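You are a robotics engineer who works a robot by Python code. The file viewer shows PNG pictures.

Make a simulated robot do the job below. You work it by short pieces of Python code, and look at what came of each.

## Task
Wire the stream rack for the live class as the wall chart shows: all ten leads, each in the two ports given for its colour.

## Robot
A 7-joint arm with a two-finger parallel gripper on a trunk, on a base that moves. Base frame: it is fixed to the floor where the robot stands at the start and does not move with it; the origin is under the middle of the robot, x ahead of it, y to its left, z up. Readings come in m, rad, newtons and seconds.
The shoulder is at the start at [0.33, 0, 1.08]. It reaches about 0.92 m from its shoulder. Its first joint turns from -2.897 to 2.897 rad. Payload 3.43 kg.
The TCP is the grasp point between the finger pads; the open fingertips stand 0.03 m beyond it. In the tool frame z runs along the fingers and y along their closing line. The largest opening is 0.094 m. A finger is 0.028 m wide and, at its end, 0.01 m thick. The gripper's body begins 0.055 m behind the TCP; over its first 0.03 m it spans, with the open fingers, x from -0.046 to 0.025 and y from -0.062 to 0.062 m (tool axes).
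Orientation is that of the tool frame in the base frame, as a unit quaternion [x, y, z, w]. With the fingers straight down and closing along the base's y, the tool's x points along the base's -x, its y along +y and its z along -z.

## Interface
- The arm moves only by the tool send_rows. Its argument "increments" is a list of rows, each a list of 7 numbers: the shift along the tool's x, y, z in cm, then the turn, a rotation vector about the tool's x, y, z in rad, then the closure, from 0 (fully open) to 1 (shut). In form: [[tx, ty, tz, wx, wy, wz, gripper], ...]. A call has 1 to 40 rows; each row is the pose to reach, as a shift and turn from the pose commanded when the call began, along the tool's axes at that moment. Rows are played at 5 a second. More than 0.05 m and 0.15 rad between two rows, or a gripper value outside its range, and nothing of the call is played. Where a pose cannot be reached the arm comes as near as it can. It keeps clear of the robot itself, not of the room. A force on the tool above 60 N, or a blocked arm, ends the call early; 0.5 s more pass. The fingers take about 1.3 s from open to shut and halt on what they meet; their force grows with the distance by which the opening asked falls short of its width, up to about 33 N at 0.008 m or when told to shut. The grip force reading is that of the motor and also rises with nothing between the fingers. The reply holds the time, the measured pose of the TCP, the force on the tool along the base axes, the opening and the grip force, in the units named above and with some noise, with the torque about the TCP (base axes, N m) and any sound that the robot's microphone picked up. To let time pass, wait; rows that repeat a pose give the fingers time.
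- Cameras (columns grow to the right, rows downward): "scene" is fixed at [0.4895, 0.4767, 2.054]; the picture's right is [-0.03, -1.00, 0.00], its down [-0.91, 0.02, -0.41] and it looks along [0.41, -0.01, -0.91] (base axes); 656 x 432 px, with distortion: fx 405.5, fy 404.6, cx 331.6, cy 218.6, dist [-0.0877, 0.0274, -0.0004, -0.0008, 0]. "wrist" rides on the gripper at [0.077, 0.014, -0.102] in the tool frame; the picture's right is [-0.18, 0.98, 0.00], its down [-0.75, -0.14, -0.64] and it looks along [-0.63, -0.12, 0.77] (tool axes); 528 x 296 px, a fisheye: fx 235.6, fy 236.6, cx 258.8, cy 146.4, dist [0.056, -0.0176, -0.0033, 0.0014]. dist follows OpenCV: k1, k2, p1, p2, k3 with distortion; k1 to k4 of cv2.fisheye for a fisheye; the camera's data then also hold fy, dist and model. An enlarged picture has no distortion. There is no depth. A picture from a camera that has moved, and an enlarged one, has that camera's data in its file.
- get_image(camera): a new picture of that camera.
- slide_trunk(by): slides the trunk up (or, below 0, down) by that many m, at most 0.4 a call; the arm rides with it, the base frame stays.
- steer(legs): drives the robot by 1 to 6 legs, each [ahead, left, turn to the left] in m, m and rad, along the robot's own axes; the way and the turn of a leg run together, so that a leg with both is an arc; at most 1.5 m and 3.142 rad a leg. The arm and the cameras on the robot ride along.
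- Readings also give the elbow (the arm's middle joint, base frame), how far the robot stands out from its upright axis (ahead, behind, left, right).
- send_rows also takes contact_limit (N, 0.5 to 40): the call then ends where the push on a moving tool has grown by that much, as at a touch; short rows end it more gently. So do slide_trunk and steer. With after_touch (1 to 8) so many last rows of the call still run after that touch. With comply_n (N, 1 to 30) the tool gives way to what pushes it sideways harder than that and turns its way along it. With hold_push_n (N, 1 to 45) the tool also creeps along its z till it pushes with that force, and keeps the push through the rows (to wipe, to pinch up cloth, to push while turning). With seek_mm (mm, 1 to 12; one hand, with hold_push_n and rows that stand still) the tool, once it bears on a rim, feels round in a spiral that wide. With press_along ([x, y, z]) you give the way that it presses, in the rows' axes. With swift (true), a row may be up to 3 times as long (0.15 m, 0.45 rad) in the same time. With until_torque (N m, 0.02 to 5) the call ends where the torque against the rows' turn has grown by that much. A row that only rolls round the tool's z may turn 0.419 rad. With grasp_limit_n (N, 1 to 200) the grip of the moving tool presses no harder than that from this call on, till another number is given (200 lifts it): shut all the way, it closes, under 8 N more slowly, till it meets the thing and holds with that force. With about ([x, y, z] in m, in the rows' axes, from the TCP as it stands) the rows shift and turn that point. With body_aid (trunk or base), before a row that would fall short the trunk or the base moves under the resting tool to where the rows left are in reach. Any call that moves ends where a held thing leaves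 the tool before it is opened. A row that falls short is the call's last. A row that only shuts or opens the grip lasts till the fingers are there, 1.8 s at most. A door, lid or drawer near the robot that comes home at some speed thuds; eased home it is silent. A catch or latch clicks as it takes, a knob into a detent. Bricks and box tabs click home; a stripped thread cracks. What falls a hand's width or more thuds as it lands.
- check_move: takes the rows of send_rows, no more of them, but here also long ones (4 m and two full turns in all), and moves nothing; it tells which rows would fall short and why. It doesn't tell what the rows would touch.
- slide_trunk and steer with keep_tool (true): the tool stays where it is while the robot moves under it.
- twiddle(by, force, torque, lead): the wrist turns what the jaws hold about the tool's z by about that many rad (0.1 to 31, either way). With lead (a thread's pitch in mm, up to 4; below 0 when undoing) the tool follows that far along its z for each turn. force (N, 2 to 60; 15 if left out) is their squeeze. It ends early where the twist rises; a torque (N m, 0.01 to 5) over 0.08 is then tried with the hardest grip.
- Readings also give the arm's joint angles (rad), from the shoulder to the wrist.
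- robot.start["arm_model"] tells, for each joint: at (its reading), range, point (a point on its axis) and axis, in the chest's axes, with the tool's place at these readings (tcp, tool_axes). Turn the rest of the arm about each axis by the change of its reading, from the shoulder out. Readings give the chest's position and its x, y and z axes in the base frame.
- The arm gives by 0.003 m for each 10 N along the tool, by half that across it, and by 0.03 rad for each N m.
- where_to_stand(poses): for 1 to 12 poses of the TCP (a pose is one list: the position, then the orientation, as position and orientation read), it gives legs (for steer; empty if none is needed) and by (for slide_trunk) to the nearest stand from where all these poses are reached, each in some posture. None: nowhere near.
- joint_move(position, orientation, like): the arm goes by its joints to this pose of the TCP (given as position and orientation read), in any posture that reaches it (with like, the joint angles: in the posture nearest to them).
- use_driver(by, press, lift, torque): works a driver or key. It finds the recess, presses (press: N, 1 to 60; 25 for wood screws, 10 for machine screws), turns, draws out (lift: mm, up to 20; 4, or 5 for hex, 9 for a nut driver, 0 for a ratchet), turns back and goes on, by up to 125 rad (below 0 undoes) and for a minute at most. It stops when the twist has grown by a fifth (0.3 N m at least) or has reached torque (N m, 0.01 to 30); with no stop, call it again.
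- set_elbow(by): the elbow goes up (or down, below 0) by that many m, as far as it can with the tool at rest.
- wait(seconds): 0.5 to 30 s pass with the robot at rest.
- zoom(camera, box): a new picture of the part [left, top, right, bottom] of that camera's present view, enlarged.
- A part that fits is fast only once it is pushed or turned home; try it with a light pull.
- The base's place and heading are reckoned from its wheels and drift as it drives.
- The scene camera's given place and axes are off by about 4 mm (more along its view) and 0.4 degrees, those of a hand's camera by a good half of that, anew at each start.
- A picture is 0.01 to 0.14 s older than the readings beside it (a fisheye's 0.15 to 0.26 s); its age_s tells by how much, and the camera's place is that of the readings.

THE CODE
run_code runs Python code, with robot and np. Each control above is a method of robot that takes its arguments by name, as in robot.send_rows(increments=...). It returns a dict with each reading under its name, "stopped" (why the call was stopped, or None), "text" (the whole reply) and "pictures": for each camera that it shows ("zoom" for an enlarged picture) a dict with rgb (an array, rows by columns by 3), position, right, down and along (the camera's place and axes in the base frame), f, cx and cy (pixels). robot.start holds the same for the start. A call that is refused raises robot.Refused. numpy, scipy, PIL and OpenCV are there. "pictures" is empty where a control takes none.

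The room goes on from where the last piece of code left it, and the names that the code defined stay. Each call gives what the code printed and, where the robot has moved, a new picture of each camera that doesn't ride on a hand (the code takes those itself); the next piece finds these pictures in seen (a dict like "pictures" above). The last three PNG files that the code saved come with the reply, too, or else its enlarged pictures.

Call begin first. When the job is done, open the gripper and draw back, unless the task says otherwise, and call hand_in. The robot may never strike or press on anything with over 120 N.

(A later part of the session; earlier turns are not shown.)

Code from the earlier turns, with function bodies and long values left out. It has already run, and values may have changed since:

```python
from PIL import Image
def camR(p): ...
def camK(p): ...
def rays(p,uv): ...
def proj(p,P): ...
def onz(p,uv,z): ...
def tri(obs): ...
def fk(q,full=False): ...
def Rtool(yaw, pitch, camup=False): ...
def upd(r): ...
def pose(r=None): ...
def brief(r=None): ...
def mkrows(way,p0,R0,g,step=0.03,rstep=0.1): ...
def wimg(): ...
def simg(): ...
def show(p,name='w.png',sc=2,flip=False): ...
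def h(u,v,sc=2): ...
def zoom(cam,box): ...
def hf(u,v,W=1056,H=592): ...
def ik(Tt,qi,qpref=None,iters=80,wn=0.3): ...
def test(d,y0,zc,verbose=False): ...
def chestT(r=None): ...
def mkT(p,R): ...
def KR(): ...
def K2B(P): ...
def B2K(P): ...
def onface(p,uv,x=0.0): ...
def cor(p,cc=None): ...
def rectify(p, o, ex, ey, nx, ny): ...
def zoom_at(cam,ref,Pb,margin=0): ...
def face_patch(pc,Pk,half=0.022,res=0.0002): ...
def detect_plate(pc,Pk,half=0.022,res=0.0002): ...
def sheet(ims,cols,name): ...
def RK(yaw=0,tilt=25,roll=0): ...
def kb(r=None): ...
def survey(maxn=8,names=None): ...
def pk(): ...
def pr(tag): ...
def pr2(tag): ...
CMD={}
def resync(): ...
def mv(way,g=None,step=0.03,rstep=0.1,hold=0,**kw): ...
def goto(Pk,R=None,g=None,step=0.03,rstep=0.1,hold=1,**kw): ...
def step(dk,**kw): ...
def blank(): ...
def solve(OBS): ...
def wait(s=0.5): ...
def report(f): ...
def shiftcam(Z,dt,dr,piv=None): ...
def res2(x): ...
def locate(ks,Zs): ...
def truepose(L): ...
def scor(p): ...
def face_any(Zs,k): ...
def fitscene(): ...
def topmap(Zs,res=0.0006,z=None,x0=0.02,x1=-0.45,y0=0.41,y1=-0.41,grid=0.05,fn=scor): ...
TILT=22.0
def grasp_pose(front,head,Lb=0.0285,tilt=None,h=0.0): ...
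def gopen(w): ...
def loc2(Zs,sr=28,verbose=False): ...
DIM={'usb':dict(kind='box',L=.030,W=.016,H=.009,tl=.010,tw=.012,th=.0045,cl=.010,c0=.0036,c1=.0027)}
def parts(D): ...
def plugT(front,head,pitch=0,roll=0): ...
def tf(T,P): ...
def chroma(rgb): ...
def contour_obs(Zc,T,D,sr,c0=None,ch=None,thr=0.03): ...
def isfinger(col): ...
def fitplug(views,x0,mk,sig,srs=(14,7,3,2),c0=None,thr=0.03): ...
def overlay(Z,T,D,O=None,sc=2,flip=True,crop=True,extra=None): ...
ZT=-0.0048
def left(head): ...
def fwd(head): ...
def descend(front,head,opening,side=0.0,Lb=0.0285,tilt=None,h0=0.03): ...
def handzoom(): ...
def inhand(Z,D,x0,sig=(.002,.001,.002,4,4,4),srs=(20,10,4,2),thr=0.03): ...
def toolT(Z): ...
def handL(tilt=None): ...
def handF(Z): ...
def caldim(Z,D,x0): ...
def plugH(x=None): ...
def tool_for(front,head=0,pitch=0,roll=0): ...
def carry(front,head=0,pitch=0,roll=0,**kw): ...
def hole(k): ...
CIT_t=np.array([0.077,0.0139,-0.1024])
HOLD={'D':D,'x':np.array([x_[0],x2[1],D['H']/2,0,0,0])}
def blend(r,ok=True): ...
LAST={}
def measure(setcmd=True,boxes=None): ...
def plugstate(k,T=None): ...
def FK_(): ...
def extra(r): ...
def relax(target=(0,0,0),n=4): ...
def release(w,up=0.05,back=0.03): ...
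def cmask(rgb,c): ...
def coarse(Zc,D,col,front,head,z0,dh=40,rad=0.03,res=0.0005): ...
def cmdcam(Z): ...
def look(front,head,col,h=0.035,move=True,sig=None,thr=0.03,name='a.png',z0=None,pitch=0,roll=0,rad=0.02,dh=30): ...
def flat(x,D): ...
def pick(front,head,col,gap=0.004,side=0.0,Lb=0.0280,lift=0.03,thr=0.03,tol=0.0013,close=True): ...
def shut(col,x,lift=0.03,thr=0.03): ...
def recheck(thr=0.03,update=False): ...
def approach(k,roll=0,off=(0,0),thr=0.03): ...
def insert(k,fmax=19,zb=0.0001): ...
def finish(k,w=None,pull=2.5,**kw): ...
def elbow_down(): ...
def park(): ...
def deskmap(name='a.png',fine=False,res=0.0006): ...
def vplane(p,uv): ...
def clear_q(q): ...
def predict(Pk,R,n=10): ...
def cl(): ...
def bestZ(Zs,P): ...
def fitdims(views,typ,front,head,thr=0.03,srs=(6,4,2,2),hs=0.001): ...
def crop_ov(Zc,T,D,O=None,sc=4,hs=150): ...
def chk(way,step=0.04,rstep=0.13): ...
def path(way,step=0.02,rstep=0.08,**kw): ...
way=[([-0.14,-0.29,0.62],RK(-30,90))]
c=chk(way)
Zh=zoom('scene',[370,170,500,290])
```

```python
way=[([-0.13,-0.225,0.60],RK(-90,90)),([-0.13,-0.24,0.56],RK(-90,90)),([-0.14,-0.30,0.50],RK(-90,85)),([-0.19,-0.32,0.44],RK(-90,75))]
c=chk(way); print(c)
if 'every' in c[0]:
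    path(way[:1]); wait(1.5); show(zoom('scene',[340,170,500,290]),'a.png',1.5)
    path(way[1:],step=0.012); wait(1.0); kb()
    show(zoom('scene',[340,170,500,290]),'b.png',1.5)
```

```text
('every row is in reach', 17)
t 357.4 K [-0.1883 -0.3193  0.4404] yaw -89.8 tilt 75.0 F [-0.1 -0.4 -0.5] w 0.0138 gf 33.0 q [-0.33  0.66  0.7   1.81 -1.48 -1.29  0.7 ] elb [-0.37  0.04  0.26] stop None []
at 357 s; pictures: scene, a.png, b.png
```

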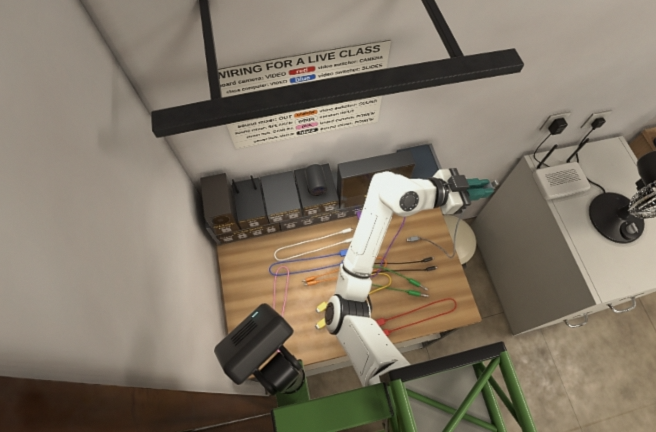

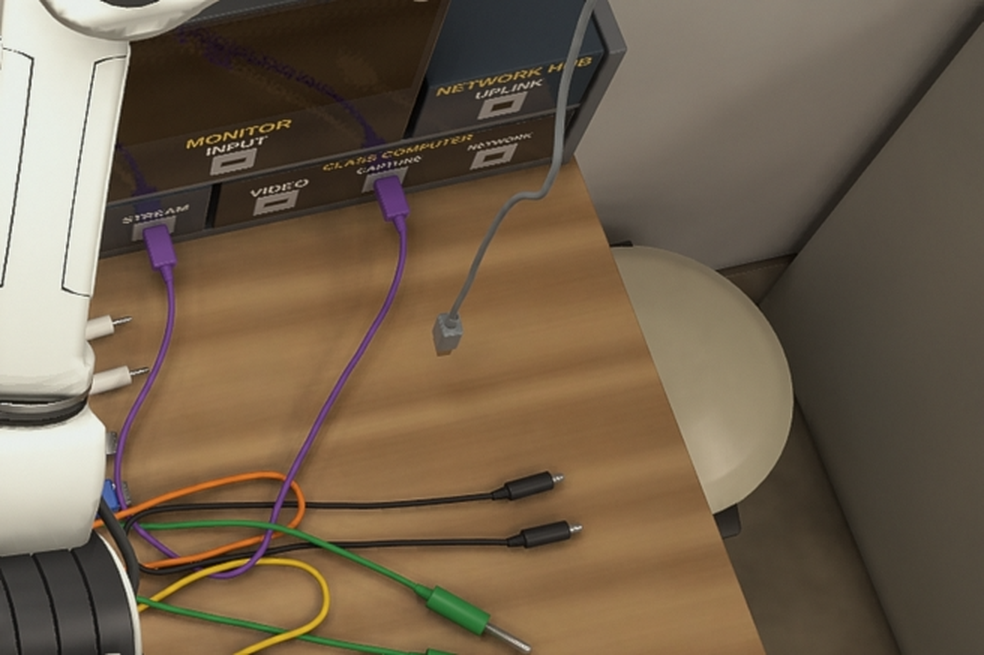

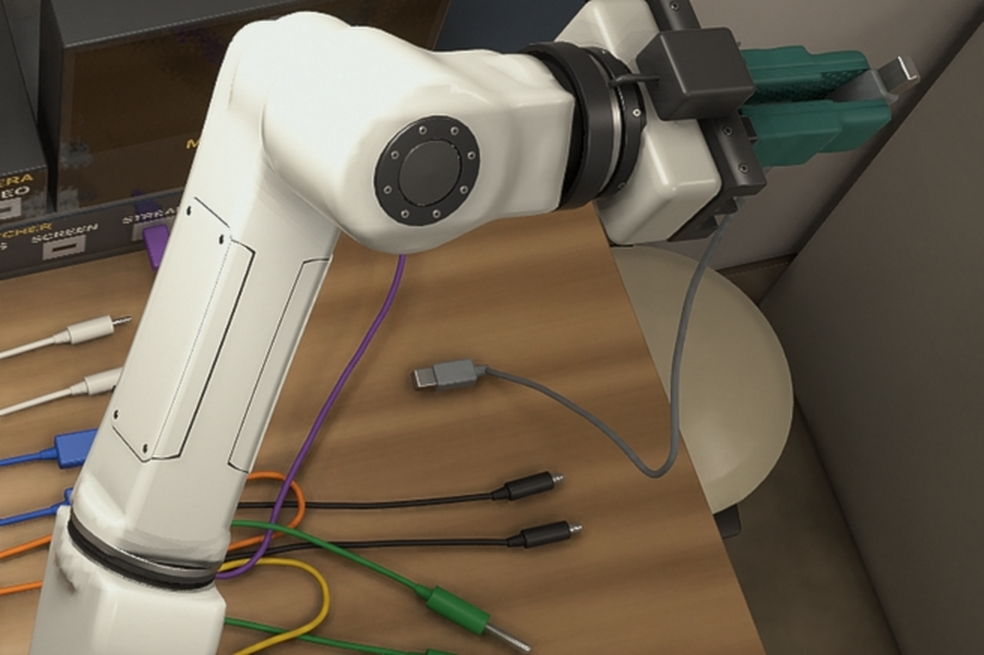

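```python
way=[([-0.26,-0.325,0.33],RK(-60,55)),([-0.22,-0.34,0.20],RK(-20,35)),([-0.12,-0.335,0.09],RK(0,TILT))]
c=chk(way); print(c)
path(way,step=0.015); wait(0.5); kb()
show(zoom('scene',[340,170,500,290]),'c.png',1.5)
k='pc_net'; approach(k,thr=0.02)
```

```text
('every row is in reach', 15)
t 365.7 K [-0.1183 -0.3352  0.0902] yaw -0.2 tilt 22.1 F [ 0.5 -0.2 -0.3] w 0.0138 gf 33.3 q [ 0.09  0.57  0.68  1.38 -0.09 -1.55 -0.76] elb [-0.4  -0.07  0.25] stop None []
  tip-hole mm [-13.36   0.36   0.38] gap 24.36 head/pitch/roll [-0.   0.3  0.2] fix (6, ['pc_cap', 'pc_net']) 0.017 F [-0.4  0.2 -0.3]
  in hand [30.7  0.5  6.4] [ 3.7 10.1 -0.1] (81, 1.16, 0.46)
  tip-hole mm [-2.7  -0.37 -0.44] gap 13.70 head/pitch/roll [-0.1 -0.4 -0.2] fix (5, ['pc_cap']) 0.018 F [-0.2 -0.1 -0.1]
  tip-hole mm [-1.32  0.33  0.42] gap 12.32 head/pitch/roll [-0.   0.3  0.2] fix (5, ['pc_cap']) 0.013 F [-0.  -0.1  0.1]
  tip-hole mm [-2.52 -0.48 -0.1 ] gap 13.52 head/pitch/roll [-0.1  0.2  0.2] fix (5, ['pc_cap']) 0.03 F [-0.1 -0.2 -0.3]
  tip-hole mm [-1.    0.43 -0.41] gap 12.00 head/pitch/roll [ 0.4 -0.4 -0.2] fix (5, ['pc_cap']) 0.025 F [-0.   0.3 -0.1]
at 373 s; pictures: scene, c.png, a.png
```

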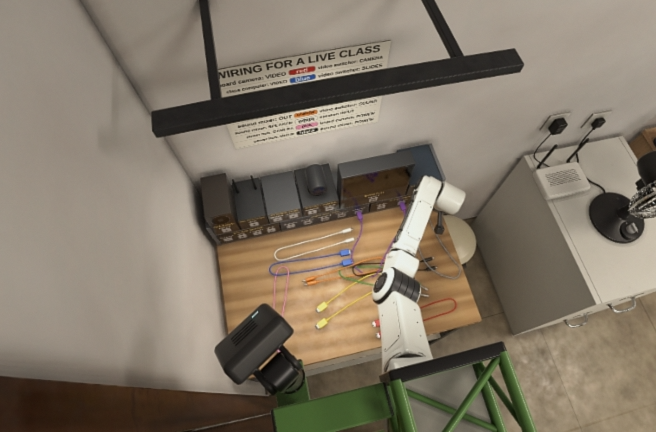

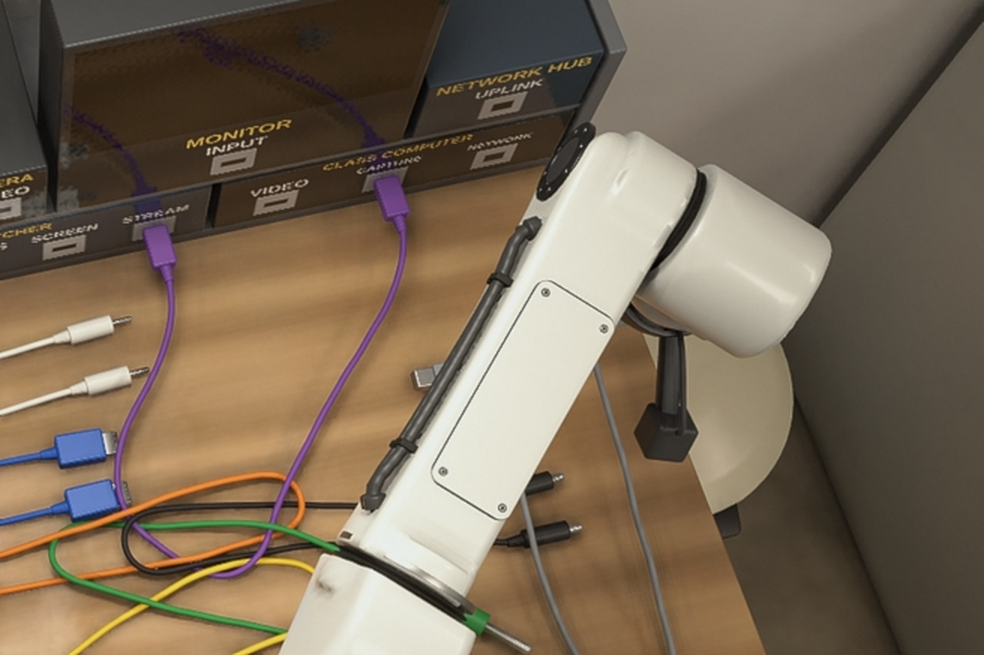

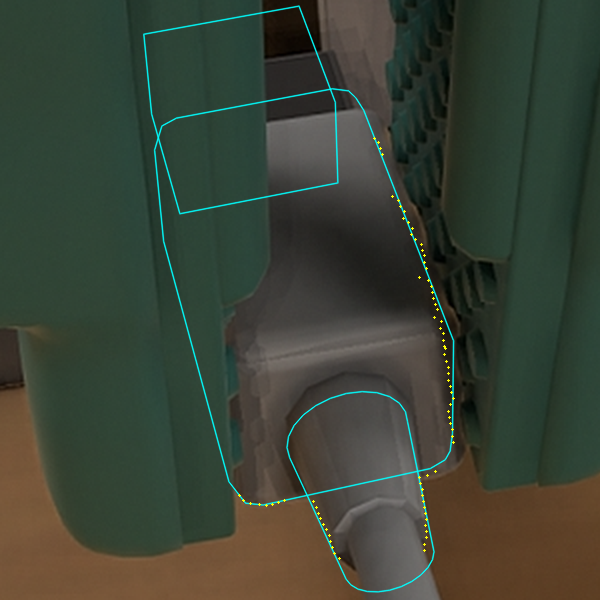

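```python
def holdview(Z=None):
    Z=Z or handzoom(); return overlay(cor(Z),toolT(Z)@plugH(),HOLD['D'])
def recheck(thr=0.03,update=False):
    D=HOLD['D']; Z=handzoom(); x,q,im=inhand(Z,D,HOLD['x'],sig=(.002,.001,.00003,1,3,.3),srs=(6,4,3,2),thr=thr)
    print('  in hand',(x[:3]*1000).round(1),x[3:].round(1),q); LAST['im']=np.hstack([holdview(LAST['held'][0]),holdview(Z)]); return x,q
recheck(0.02); Image.fromarray(LAST['im']).save('a.png')
```

```text
in hand [30.8  0.6  6.4] [ 3.9  9.6 -0. ] (81, 0.9, 0.56)
at 373 s; pictures: a.png
```

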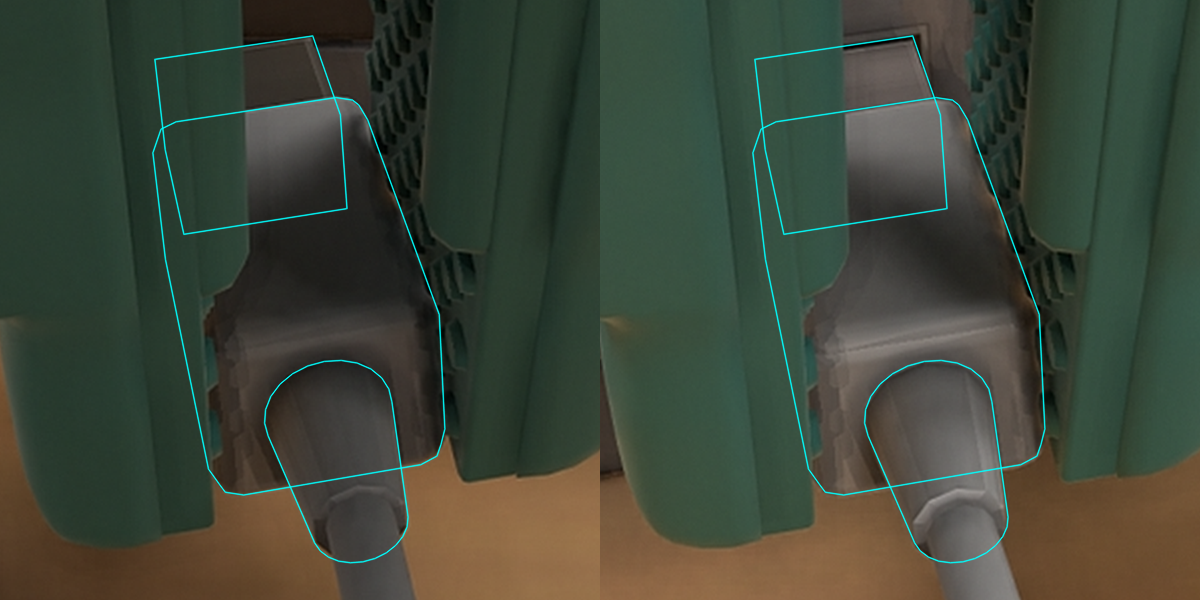

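```python
res=insert(k); print(res)
```

```text
tip-hole mm [5.36 0.01 0.59] gap 5.64 head/pitch/roll [-0.1 -0.2 -0.3] fix (5, ['pc_cap']) 0.035 F [-6.8 -0.1  2.2]
  log [[-0.5, 0.4, 0.6], [-1.8, 1.1, 2.0], [-3.4, 1.3, 2.4], [-3.7, 0.9, 2.2], [-4.4, 0.4, 1.7], [-6.1, 0.3, 2.4], [-8.1, 0.5, 2.0], [-10.8, 1.3, 3.2], [-9.7, 1.2, 4.9], ([-9.5, 1.4, 5.2], ['heard: snap']), [-8.9, 1.0, 3.4], [-15.8, 3.0, 6.8], [-17.9, 2.0, 5.4], [-20.8, 2.6, 5.7]]
  tip-hole mm [11.33 -0.08  0.38] gap -0.34 head/pitch/roll [ 0.  -0.9 -0.1] fix (20, ['pc_cap', 'pc_vid']) 0.011 F [-20.6   2.4   6.2]
  in hand [32.9  0.7  6.4] [ 4.9 14.5 -5.4] (62, 0.71, 0.61)
(['heard: snap'], np.float64(0.00033378210773984257))
at 387 s; pictures: scene, b.png
```

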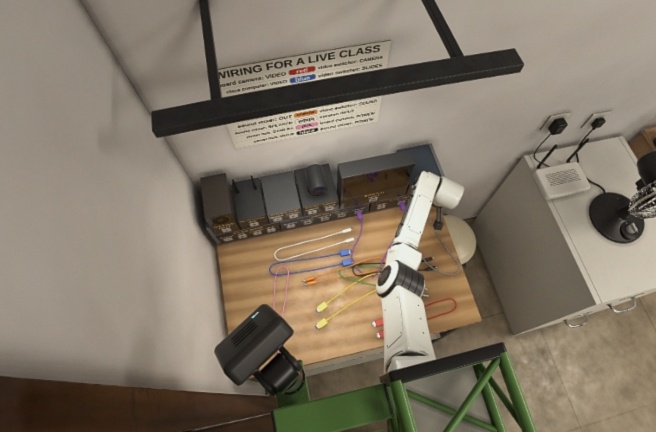

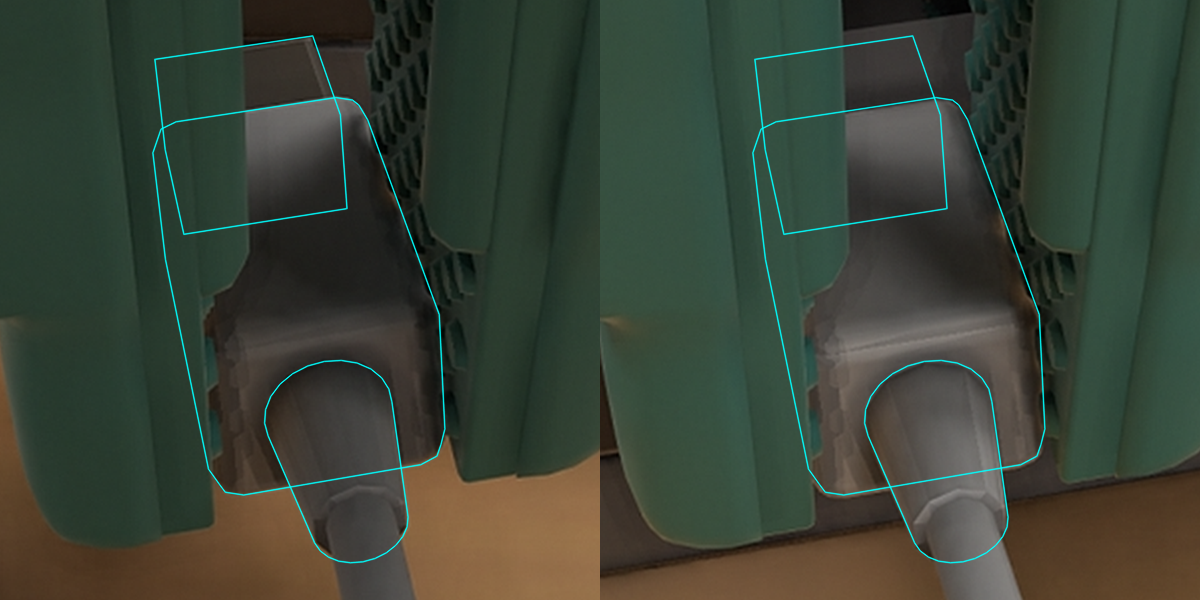

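```python
finish(k); park(); deskmap()
```

```text
relaxed [ 2.2 -1.4 -2.5] []
  relaxed [ 2.  -1.  -0.1] []
  tip-hole mm [11.26 -0.05  0.51] gap -0.26 head/pitch/roll [-0.1  0.3 -0.4] fix (19, ['pc_cap', 'pc_vid']) 0.012 F [ 2.5 -0.7  0.6]
  relaxed [-0.2 -0.3 -0.7] []
t 396.3 K [-0.0242 -0.3296  0.0566] yaw -0.2 tilt 22.0 F [ 0.3 -0.2 -0.2] w 0.0247 gf 0.0 q [ 0.21  0.8   0.57  0.82 -0.17 -1.22 -0.66] elb [-0.34 -0.1   0.31] stop None []
t 399.0 K [-0.0555 -0.331   0.1064] yaw -0.2 tilt 22.0 F [-0.2 -0.1 -0.2] w 0.0247 gf 0.1 q [ 0.13  0.72  0.62  1.15 -0.16 -1.45 -0.7 ] elb [-0.35 -0.08  0.29] stop None []
at 403 s; pictures: scene, a.png
```

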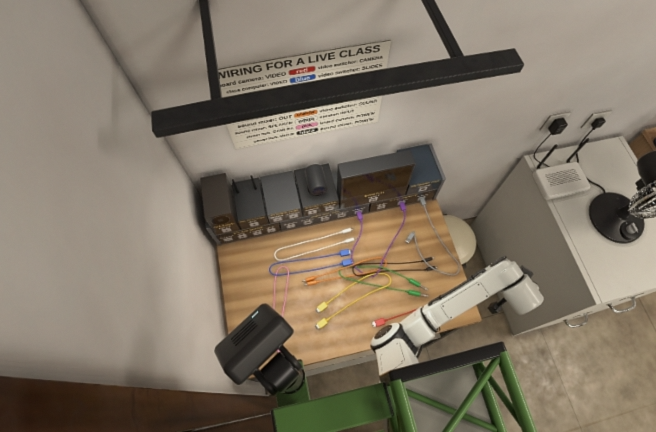

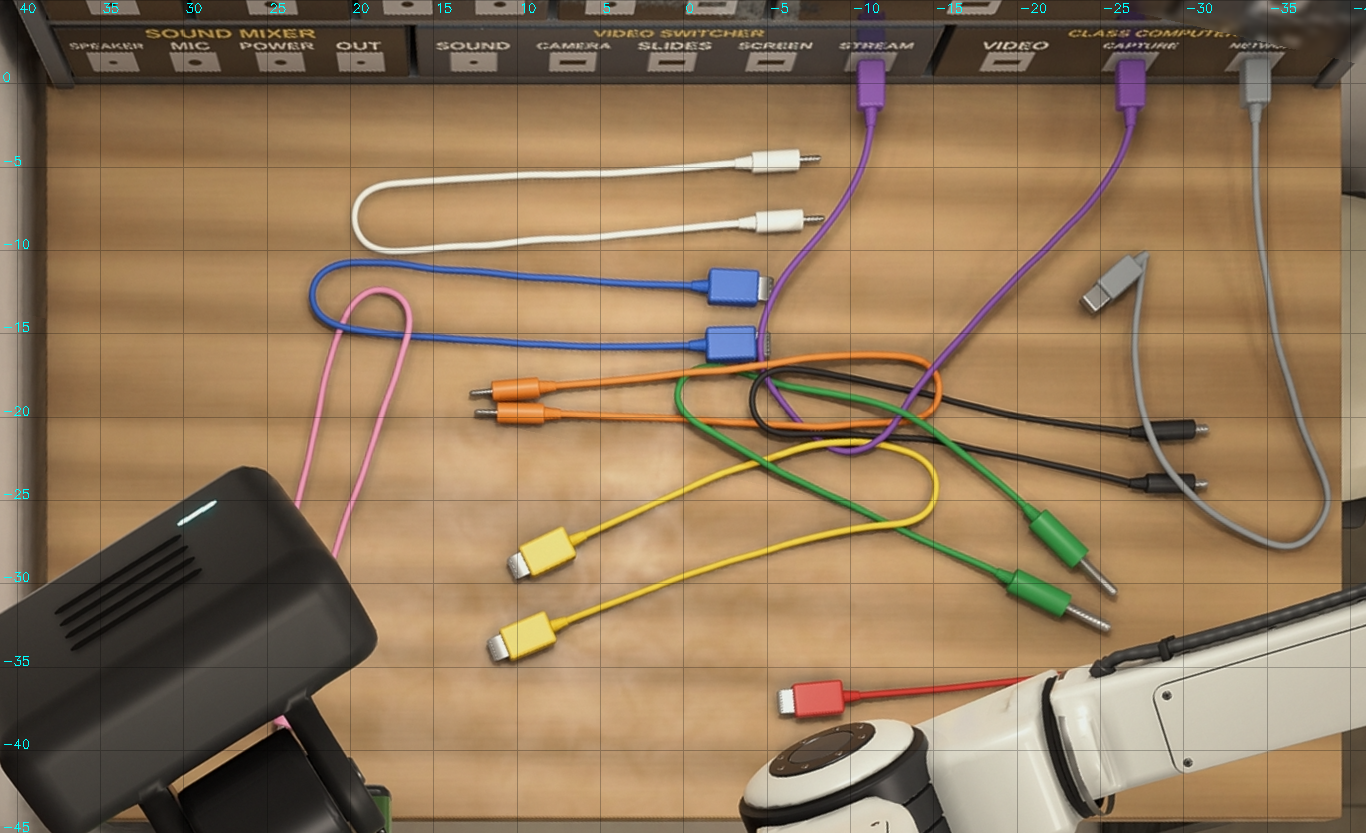

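```python
way=[([-0.2,-0.33,0.12],RK(-50,10)),([-0.135,-0.24,0.065],RK(-50,0))]
print(chk(way)); path(way,step=0.04,rstep=0.12); step([0,0,0],g=gopen(0.06),hold=3); kb()
xl=look([-0.123,-0.2524],130,'grey',move=False,thr=0.02)
```

```text
('every row is in reach', 10)
t 407.1 K [-0.1349 -0.2387  0.0661] yaw -50.0 tilt 0.3 F [0.3 0.1 0.1] w 0.0598 gf 0.0 q [-0.19  0.66  0.89  1.25 -0.5  -1.68  0.23] elb [-0.37 -0.    0.27] stop None []
look score 0.76 front [-0.1278 -0.2486] z-flat 0.0 mm head/pitch/roll [131.3  -0.1   0. ] (117, 0.11, 0.93)
at 408 s; pictures: scene, a.png
```

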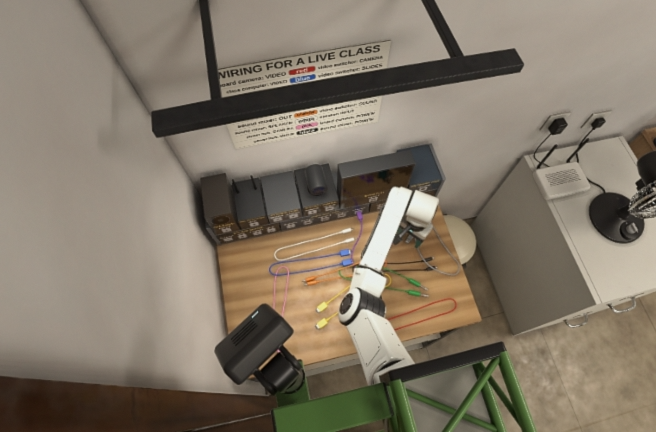

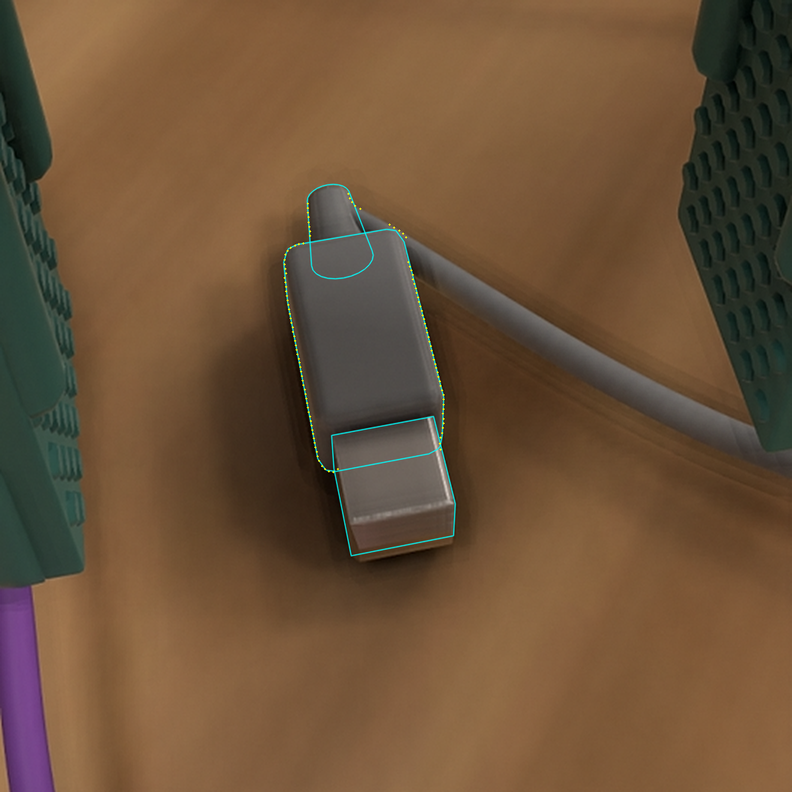

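```python
def touchdown(P,R=None,lim=2.5,depth=0.003):
    goto(np.array(P)+[0,0,0.012],R); r=goto(np.array(P)+[0,0,-depth],step=0.002,contact_limit=lim,hold=0); wait(0.5); return r
def vgrab(pt,yaw,opening,tilt=0):
    R=RK(yaw,tilt); P=np.array([pt[0],pt[1],ZT+0.030])
    goto(P+[0,0,0.035],R,g=gopen(opening),hold=3); touchdown(P,R); kb(); print('dz',(pk()-P).round(4))
def vput(pt,yaw,opening,lift=0.012,mid=None):
    z=B2K(CMD['p'])[2]; step([0,0,lift],step=0.01,hold=0)
    for m in (mid or []): goto([m[0],m[1],z+lift],RK(m[2],0),step=0.015,rstep=0.08,hold=0)
    goto([pt[0],pt[1],z+lift],RK(yaw,0),step=0.015,rstep=0.08); goto([pt[0],pt[1],z-0.002],step=0.002,contact_limit=2.5,hold=0); wait(0.5); kb()
    step([0,0,0],g=gopen(opening),hold=3); wait(0.5); step([0,0,0.04],step=0.01)
vgrab([-0.1278,-0.2486],-48.7,0.022)
show(handzoom(),'a.png',1.2,True)
step([0,0,0],g=1.0,hold=3); wait(0.5); kb()
vput([-0.107,-0.272],-110,0.024); wait(0.5)
show(zoom('wrist',[170,10,350,170]),'b.png',1.5,True)
```

```text
t 411.7 K [-0.1279 -0.247   0.0287] yaw -48.7 tilt 0.2 F [-0.3  0.   1.4] w 0.0219 gf 0.1 q [-0.12  0.66  0.86  1.1  -0.48 -1.57  0.23] elb [-0.37 -0.02  0.27] stop None []
dz [-0.0001  0.0016  0.0035]
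t 413.6 K [-0.1278 -0.2471  0.0287] yaw -48.7 tilt 0.1 F [-0.5 -0.3  1.5] w 0.0136 gf 33.3 q [-0.12  0.66  0.86  1.1  -0.48 -1.57  0.23] elb [-0.37 -0.02  0.27] stop None []
t 420.2 K [-0.1081 -0.2722  0.0283] yaw -110.1 tilt 0.3 F [0.  0.1 1.3] w 0.0136 gf 33.1 q [-0.05  0.8   0.97  0.92 -0.63 -1.46  1.25] elb [-0.34 -0.04  0.3 ] stop None []
at 424 s; pictures: scene, a.png, b.png
```

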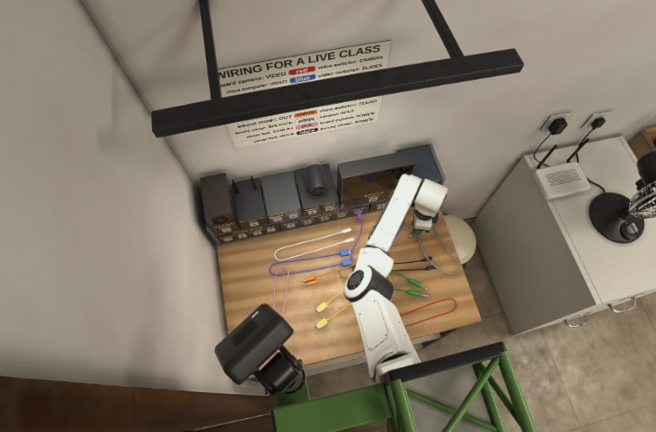

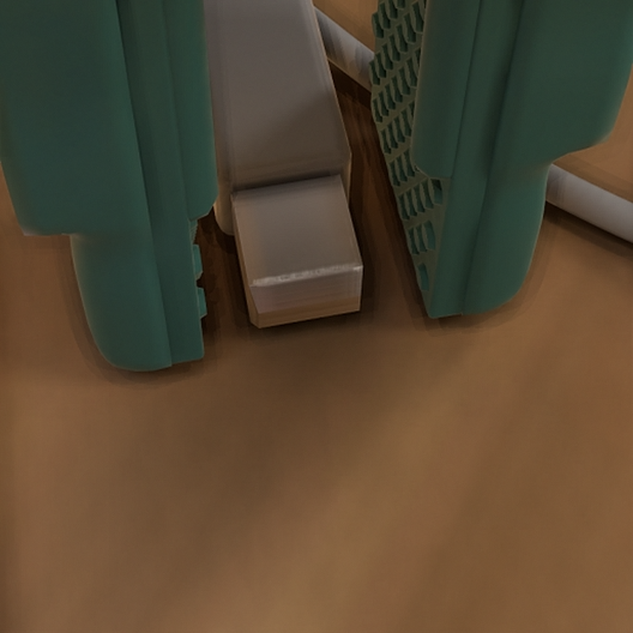

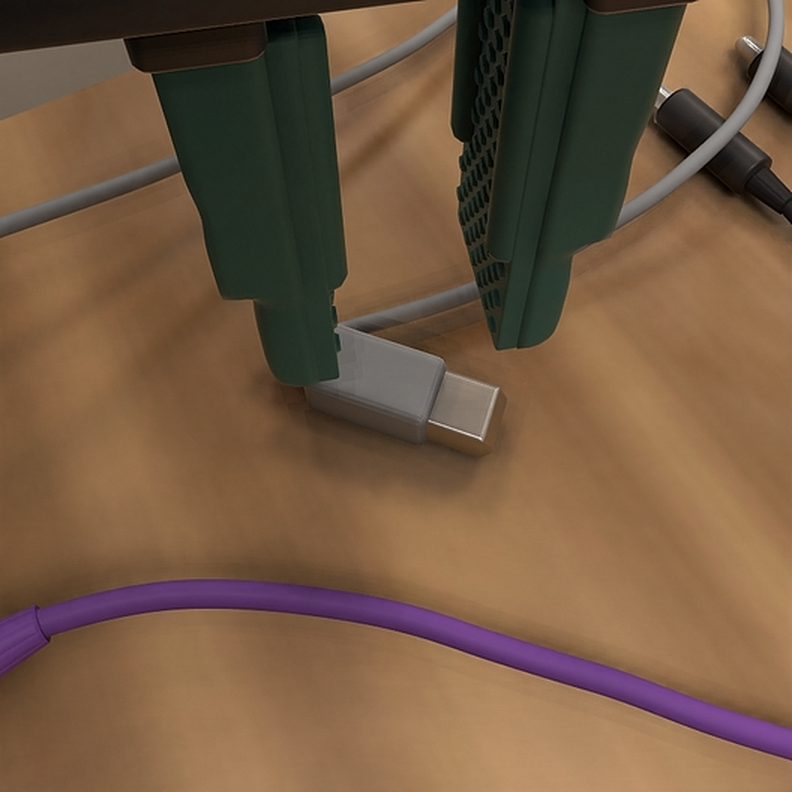

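```python
goto([-0.135,-0.25,0.07],RK(-50,0),g=gopen(0.06))
xl=look([-0.122,-0.27],130,'grey',move=False,thr=0.02,dh=40)
fr,hd=flat(xl,DIM['rj'])
P,R=grasp_pose(fr,hd); 
for dz in (0,-0.06,-0.12):
    C=chestT(); C[2,3]+=dz
    for q7 in(-2.5,):
        q,e=ik(np.linalg.inv(C)@mkT(K2B(P),R),[0.2,0.8,0.5,0.8,0.3,-1.7,q7],[0]*7); print(dz,q.round(2),round(e,4))
print(B2K(K2B(P)+R@CIT_t))
show(zoom('wrist',[120,0,400,190]),'b.png',1.5,True)
```

```text
look score 0.76 front [-0.1122 -0.2651] z-flat -0.0 mm head/pitch/roll [129.6  -0.4   0.2] (115, 0.14, 0.91)
0 [ 0.52  1.1  -1.33  0.2   1.44 -1.46 -2.62] 0.014
-0.06 [ 0.41  1.07  0.05  0.28  0.12 -1.7  -2.7 ] 0.0
-0.12 [ 0.39  0.94  0.07  0.72  0.11 -2.01 -2.66] 0.0004
[-0.0359 -0.3792  0.0944]
at 427 s; pictures: scene, a.png, b.png
```

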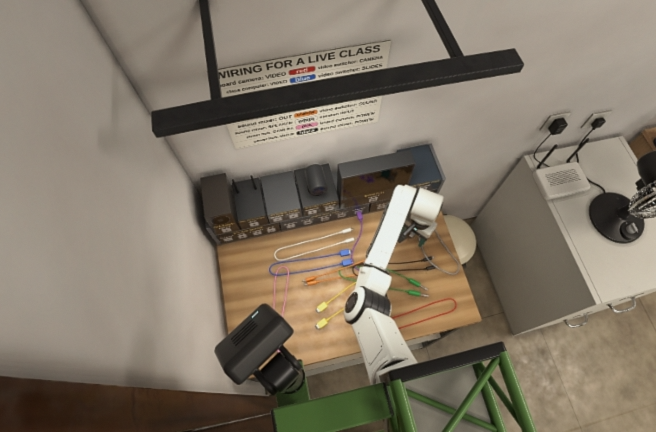

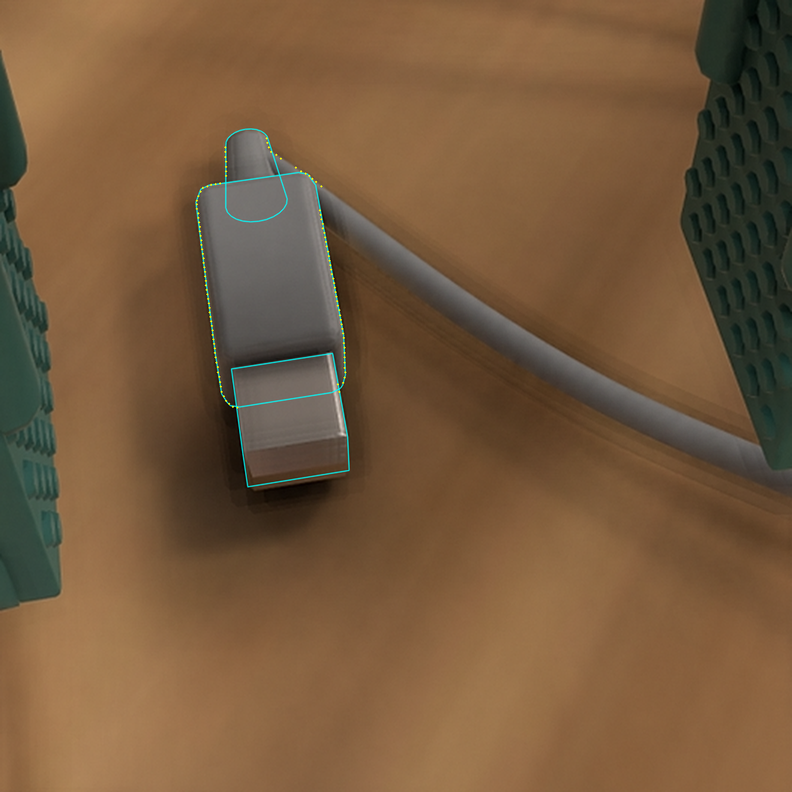

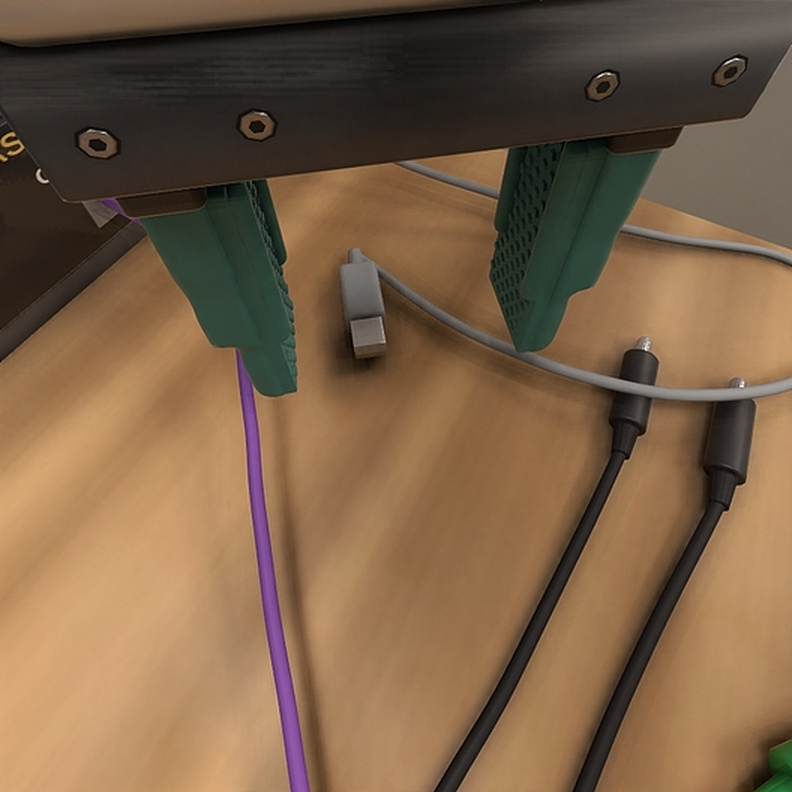

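```python
goto([-0.16,-0.25,0.09],RK(20,0),step=0.03,rstep=0.12); elbow_down(); kb()
pt=np.array([fr[0],fr[1],0])+0.004*fwd(hd)
way=[([pt[0]-0.01,pt[1],0.075],RK(hd,0)),([pt[0],pt[1],0.025],RK(hd,0))]
c=chk(way); print(c,predict(*way[0]))
if 'every' in c[0]:
    path(way[:1],step=0.03,rstep=0.12); vgrab(pt,hd,0.021)
    show(zoom('wrist',[190,30,330,170]),'a.png',1.5,True)
```

```text
t 431.2 K [-0.1591 -0.25    0.0899] yaw 19.7 tilt 0.5 F [-0.4 -0.9  0.3] w 0.0596 gf 0.0 q [ 0.28  0.43  0.09  1.48 -0.04 -1.92 -0.72] elb [-0.44 -0.08  0.22] stop None []
('every row is in reach', 17) (array([ 0.53,  0.51, -0.3 ,  1.32,  0.15, -1.81, -2.49]), np.float64(0.0), array([0.543, 0.583, 0.399, 0.152]))
t 438.7 K [-0.1149 -0.2606  0.0296] yaw 129.5 tilt 0.1 F [0.7 0.2 1.2] w 0.0209 gf 0.0 q [ 0.52  0.53 -0.32  1.15  0.16 -1.66 -2.49] elb [-0.42 -0.12  0.24] stop None []
dz [-0.0001  0.0014  0.0044]
at 439 s; pictures: scene, a.png
```

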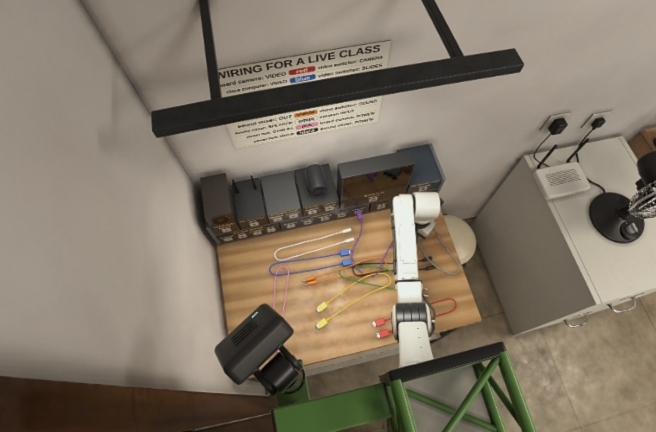

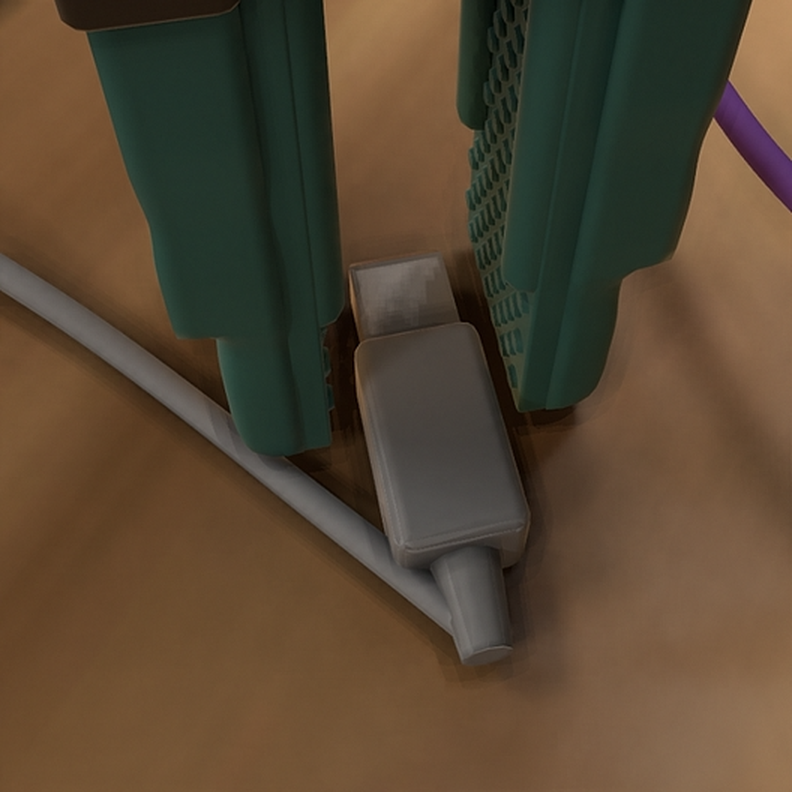

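```python
step([0,0,0],g=1.0,hold=3); wait(0.5); kb()
z=pk()[2]
path([([-0.115,-0.26,z+0.03],RK(hd,0)),([-0.085,-0.27,z+0.05],RK(60,0)),([-0.066,-0.295,z+0.06],RK(0,0)),([-0.07,-0.305,z+0.06],RK(-25,0))],step=0.015); wait(0.6); kb()
show(zoom('wrist',[150,0,370,170]),'a.png',1.5,True)
```

```text
t 440.6 K [-0.1146 -0.2607  0.0295] yaw 129.4 tilt 0.3 F [-0.2 -0.6  1. ] w 0.0139 gf 33.5 q [ 0.52  0.54 -0.32  1.14  0.16 -1.66 -2.49] elb [-0.42 -0.12  0.24] stop None []
t 450.3 K [-0.0692 -0.3048  0.0887] yaw -24.9 tilt 0.2 F [ 0.3 -0.1 -0.2] w 0.0139 gf 32.9 q [ 0.3   0.78  0.17  0.87 -0.12 -1.65 -0.  ] elb [-0.35 -0.11  0.31] stop None []
at 450 s; pictures: scene, a.png
```

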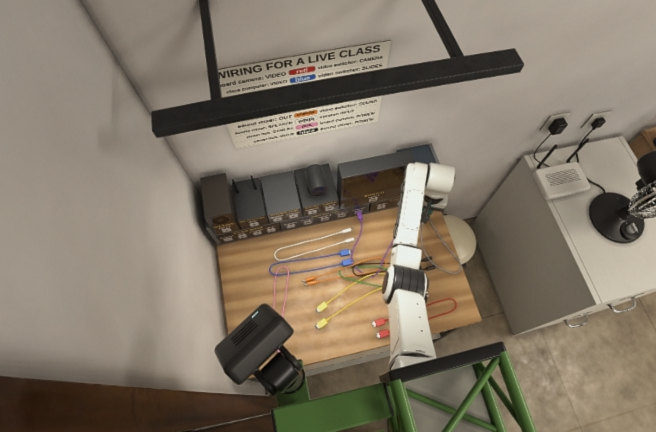

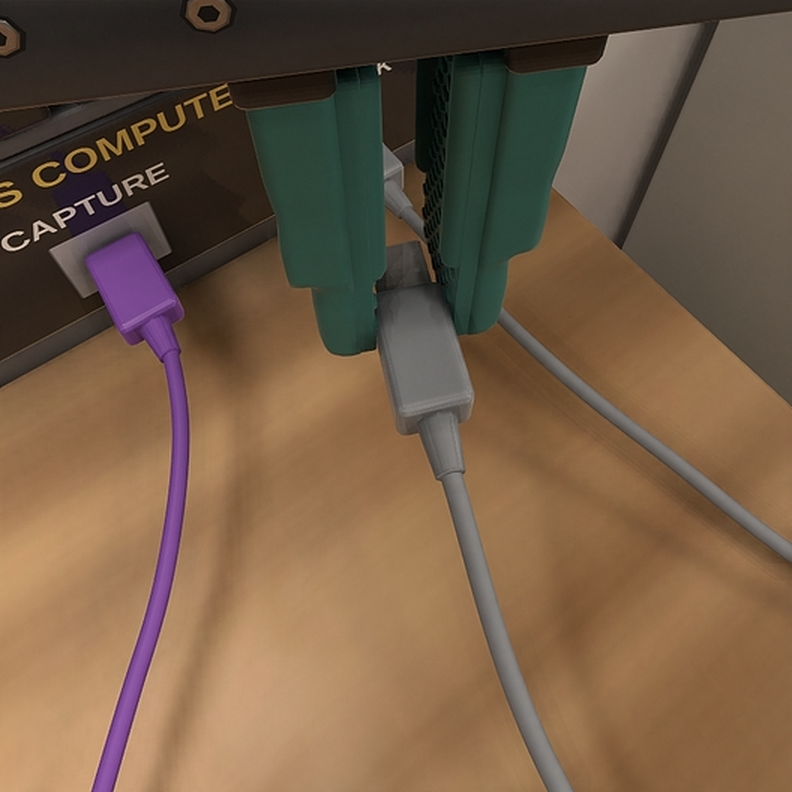

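```python
goto([-0.066,-0.297,z+0.02],RK(0,0),step=0.015); goto([-0.066,-0.297,z-0.003],step=0.002,contact_limit=2.0,hold=0); wait(0.5); kb()
step([0,0,0],g=gopen(0.024),hold=3); wait(0.5); step([0,0,0.04],step=0.01)
xl=look([-0.07,-0.297],0,'grey',thr=0.02)
```

```text
t 455.4 K [-0.0659 -0.296   0.0279] yaw 0.1 tilt 0.2 F [-0.  -0.6  1. ] w 0.0138 gf 32.6 q [ 0.34  0.8   0.05  0.64 -0.04 -1.44 -0.38] elb [-0.34 -0.12  0.31] stop None []
look score 0.83 front [-0.0704 -0.2963] z-flat -1.4 mm head/pitch/roll [-7.5 -1.3 -0.1] (144, 0.11, 0.99)
at 461 s; pictures: scene, a.png
```

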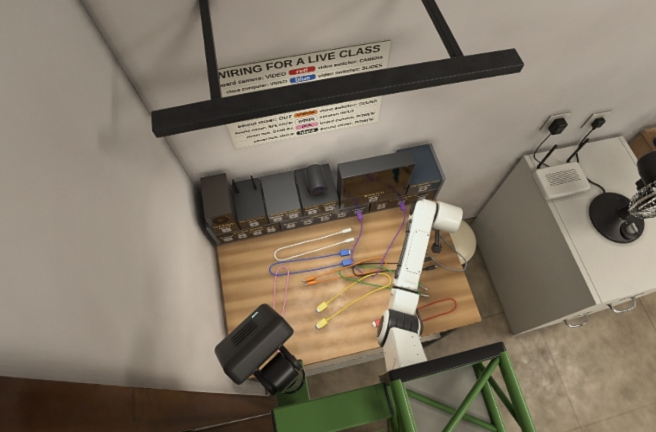

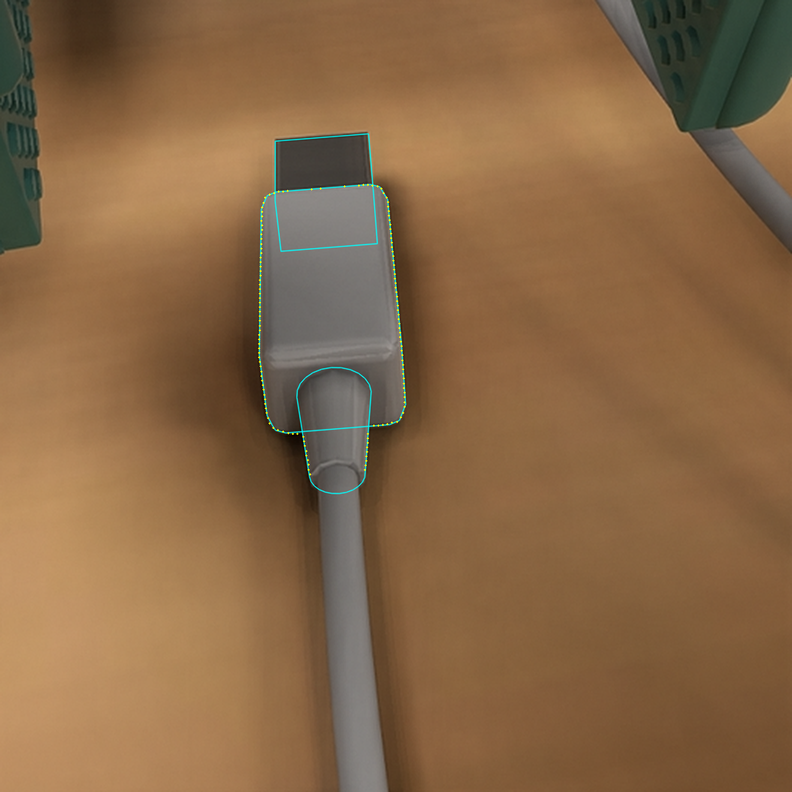

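```python
fr,hd=flat(xl,DIM['rj']); pick(fr,hd,'grey',gap=0.004,thr=0.02)
import shutil; shutil.copy('a.png','c.png')
carry([-0.07,-0.31,0.13],0,step=0.015); carry([-0.06,-0.35,0.15],0,step=0.015)
k='net_up'; approach(k,thr=0.02)
```

```text
t 465.4 K [-0.0976 -0.2934  0.0289] yaw -7.5 tilt 21.9 F [-0.3  0.1  1.4] w 0.0231 gf 0.0 q [ 0.26  0.42  0.22  1.29  0.04 -1.35 -0.35] elb [-0.44 -0.08  0.22] stop None []
above touch height by [ 0.0004 -0.0007  0.0006]
astride [30.  -0.9  6.4] [ 0.2  0.2 -0.1] (120, 0.29, 0.98)
astride [27.4  0.7  6.4] [ 0.1 -0.2 -0. ] (128, 0.23, 0.98)
t 470.7 K [-0.0963 -0.2952  0.0291] yaw -7.5 tilt 22.1 F [-0.3  0.5  1.4] w 0.0137 gf 32.7 q [ 0.26  0.43  0.22  1.28  0.04 -1.34 -0.36] elb [-0.44 -0.08  0.22] stop None []
t 472.5 K [-0.096  -0.2944  0.0583] yaw -7.5 tilt 22.0 F [-0.1 -0.2 -0.1] w 0.0137 gf 32.8 q [ 0.26  0.43  0.22  1.37  0.04 -1.43 -0.35] elb [-0.44 -0.08  0.22] stop None []
held [27.6 -0.5  6.4] [ 0.4 -0.7 -0. ] (47, 0.35, 0.74)
  tip-hole mm [-12.96   0.18  -0.17] gap 23.96 head/pitch/roll [-0.1  0.2 -0.1] fix (12, ['net_up', 'pc_cap', 'pc_net']) 0.014 F [ 0.1  0.  -0.4]
  in hand [27.6 -0.8  6.4] [ 0.3 -0.1 -0. ] (30, 0.4, 0.73)
  tip-hole mm [-3.52  0.31 -0.23] gap 14.52 head/pitch/roll [ 0.4 -0.3  0.1] fix (14, ['pc_cap', 'pc_net']) 0.014 F [-0.1 -0.1  0.3]
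  tip-hole mm [-1.13 -0.3   0.03] gap 12.13 head/pitch/roll [-0.1  0.2 -0.1] fix (15, ['pc_cap', 'pc_net']) 0.012 F [ 0.1  0.3 -0.2]
at 480 s; pictures: scene, c.png, a.png
```

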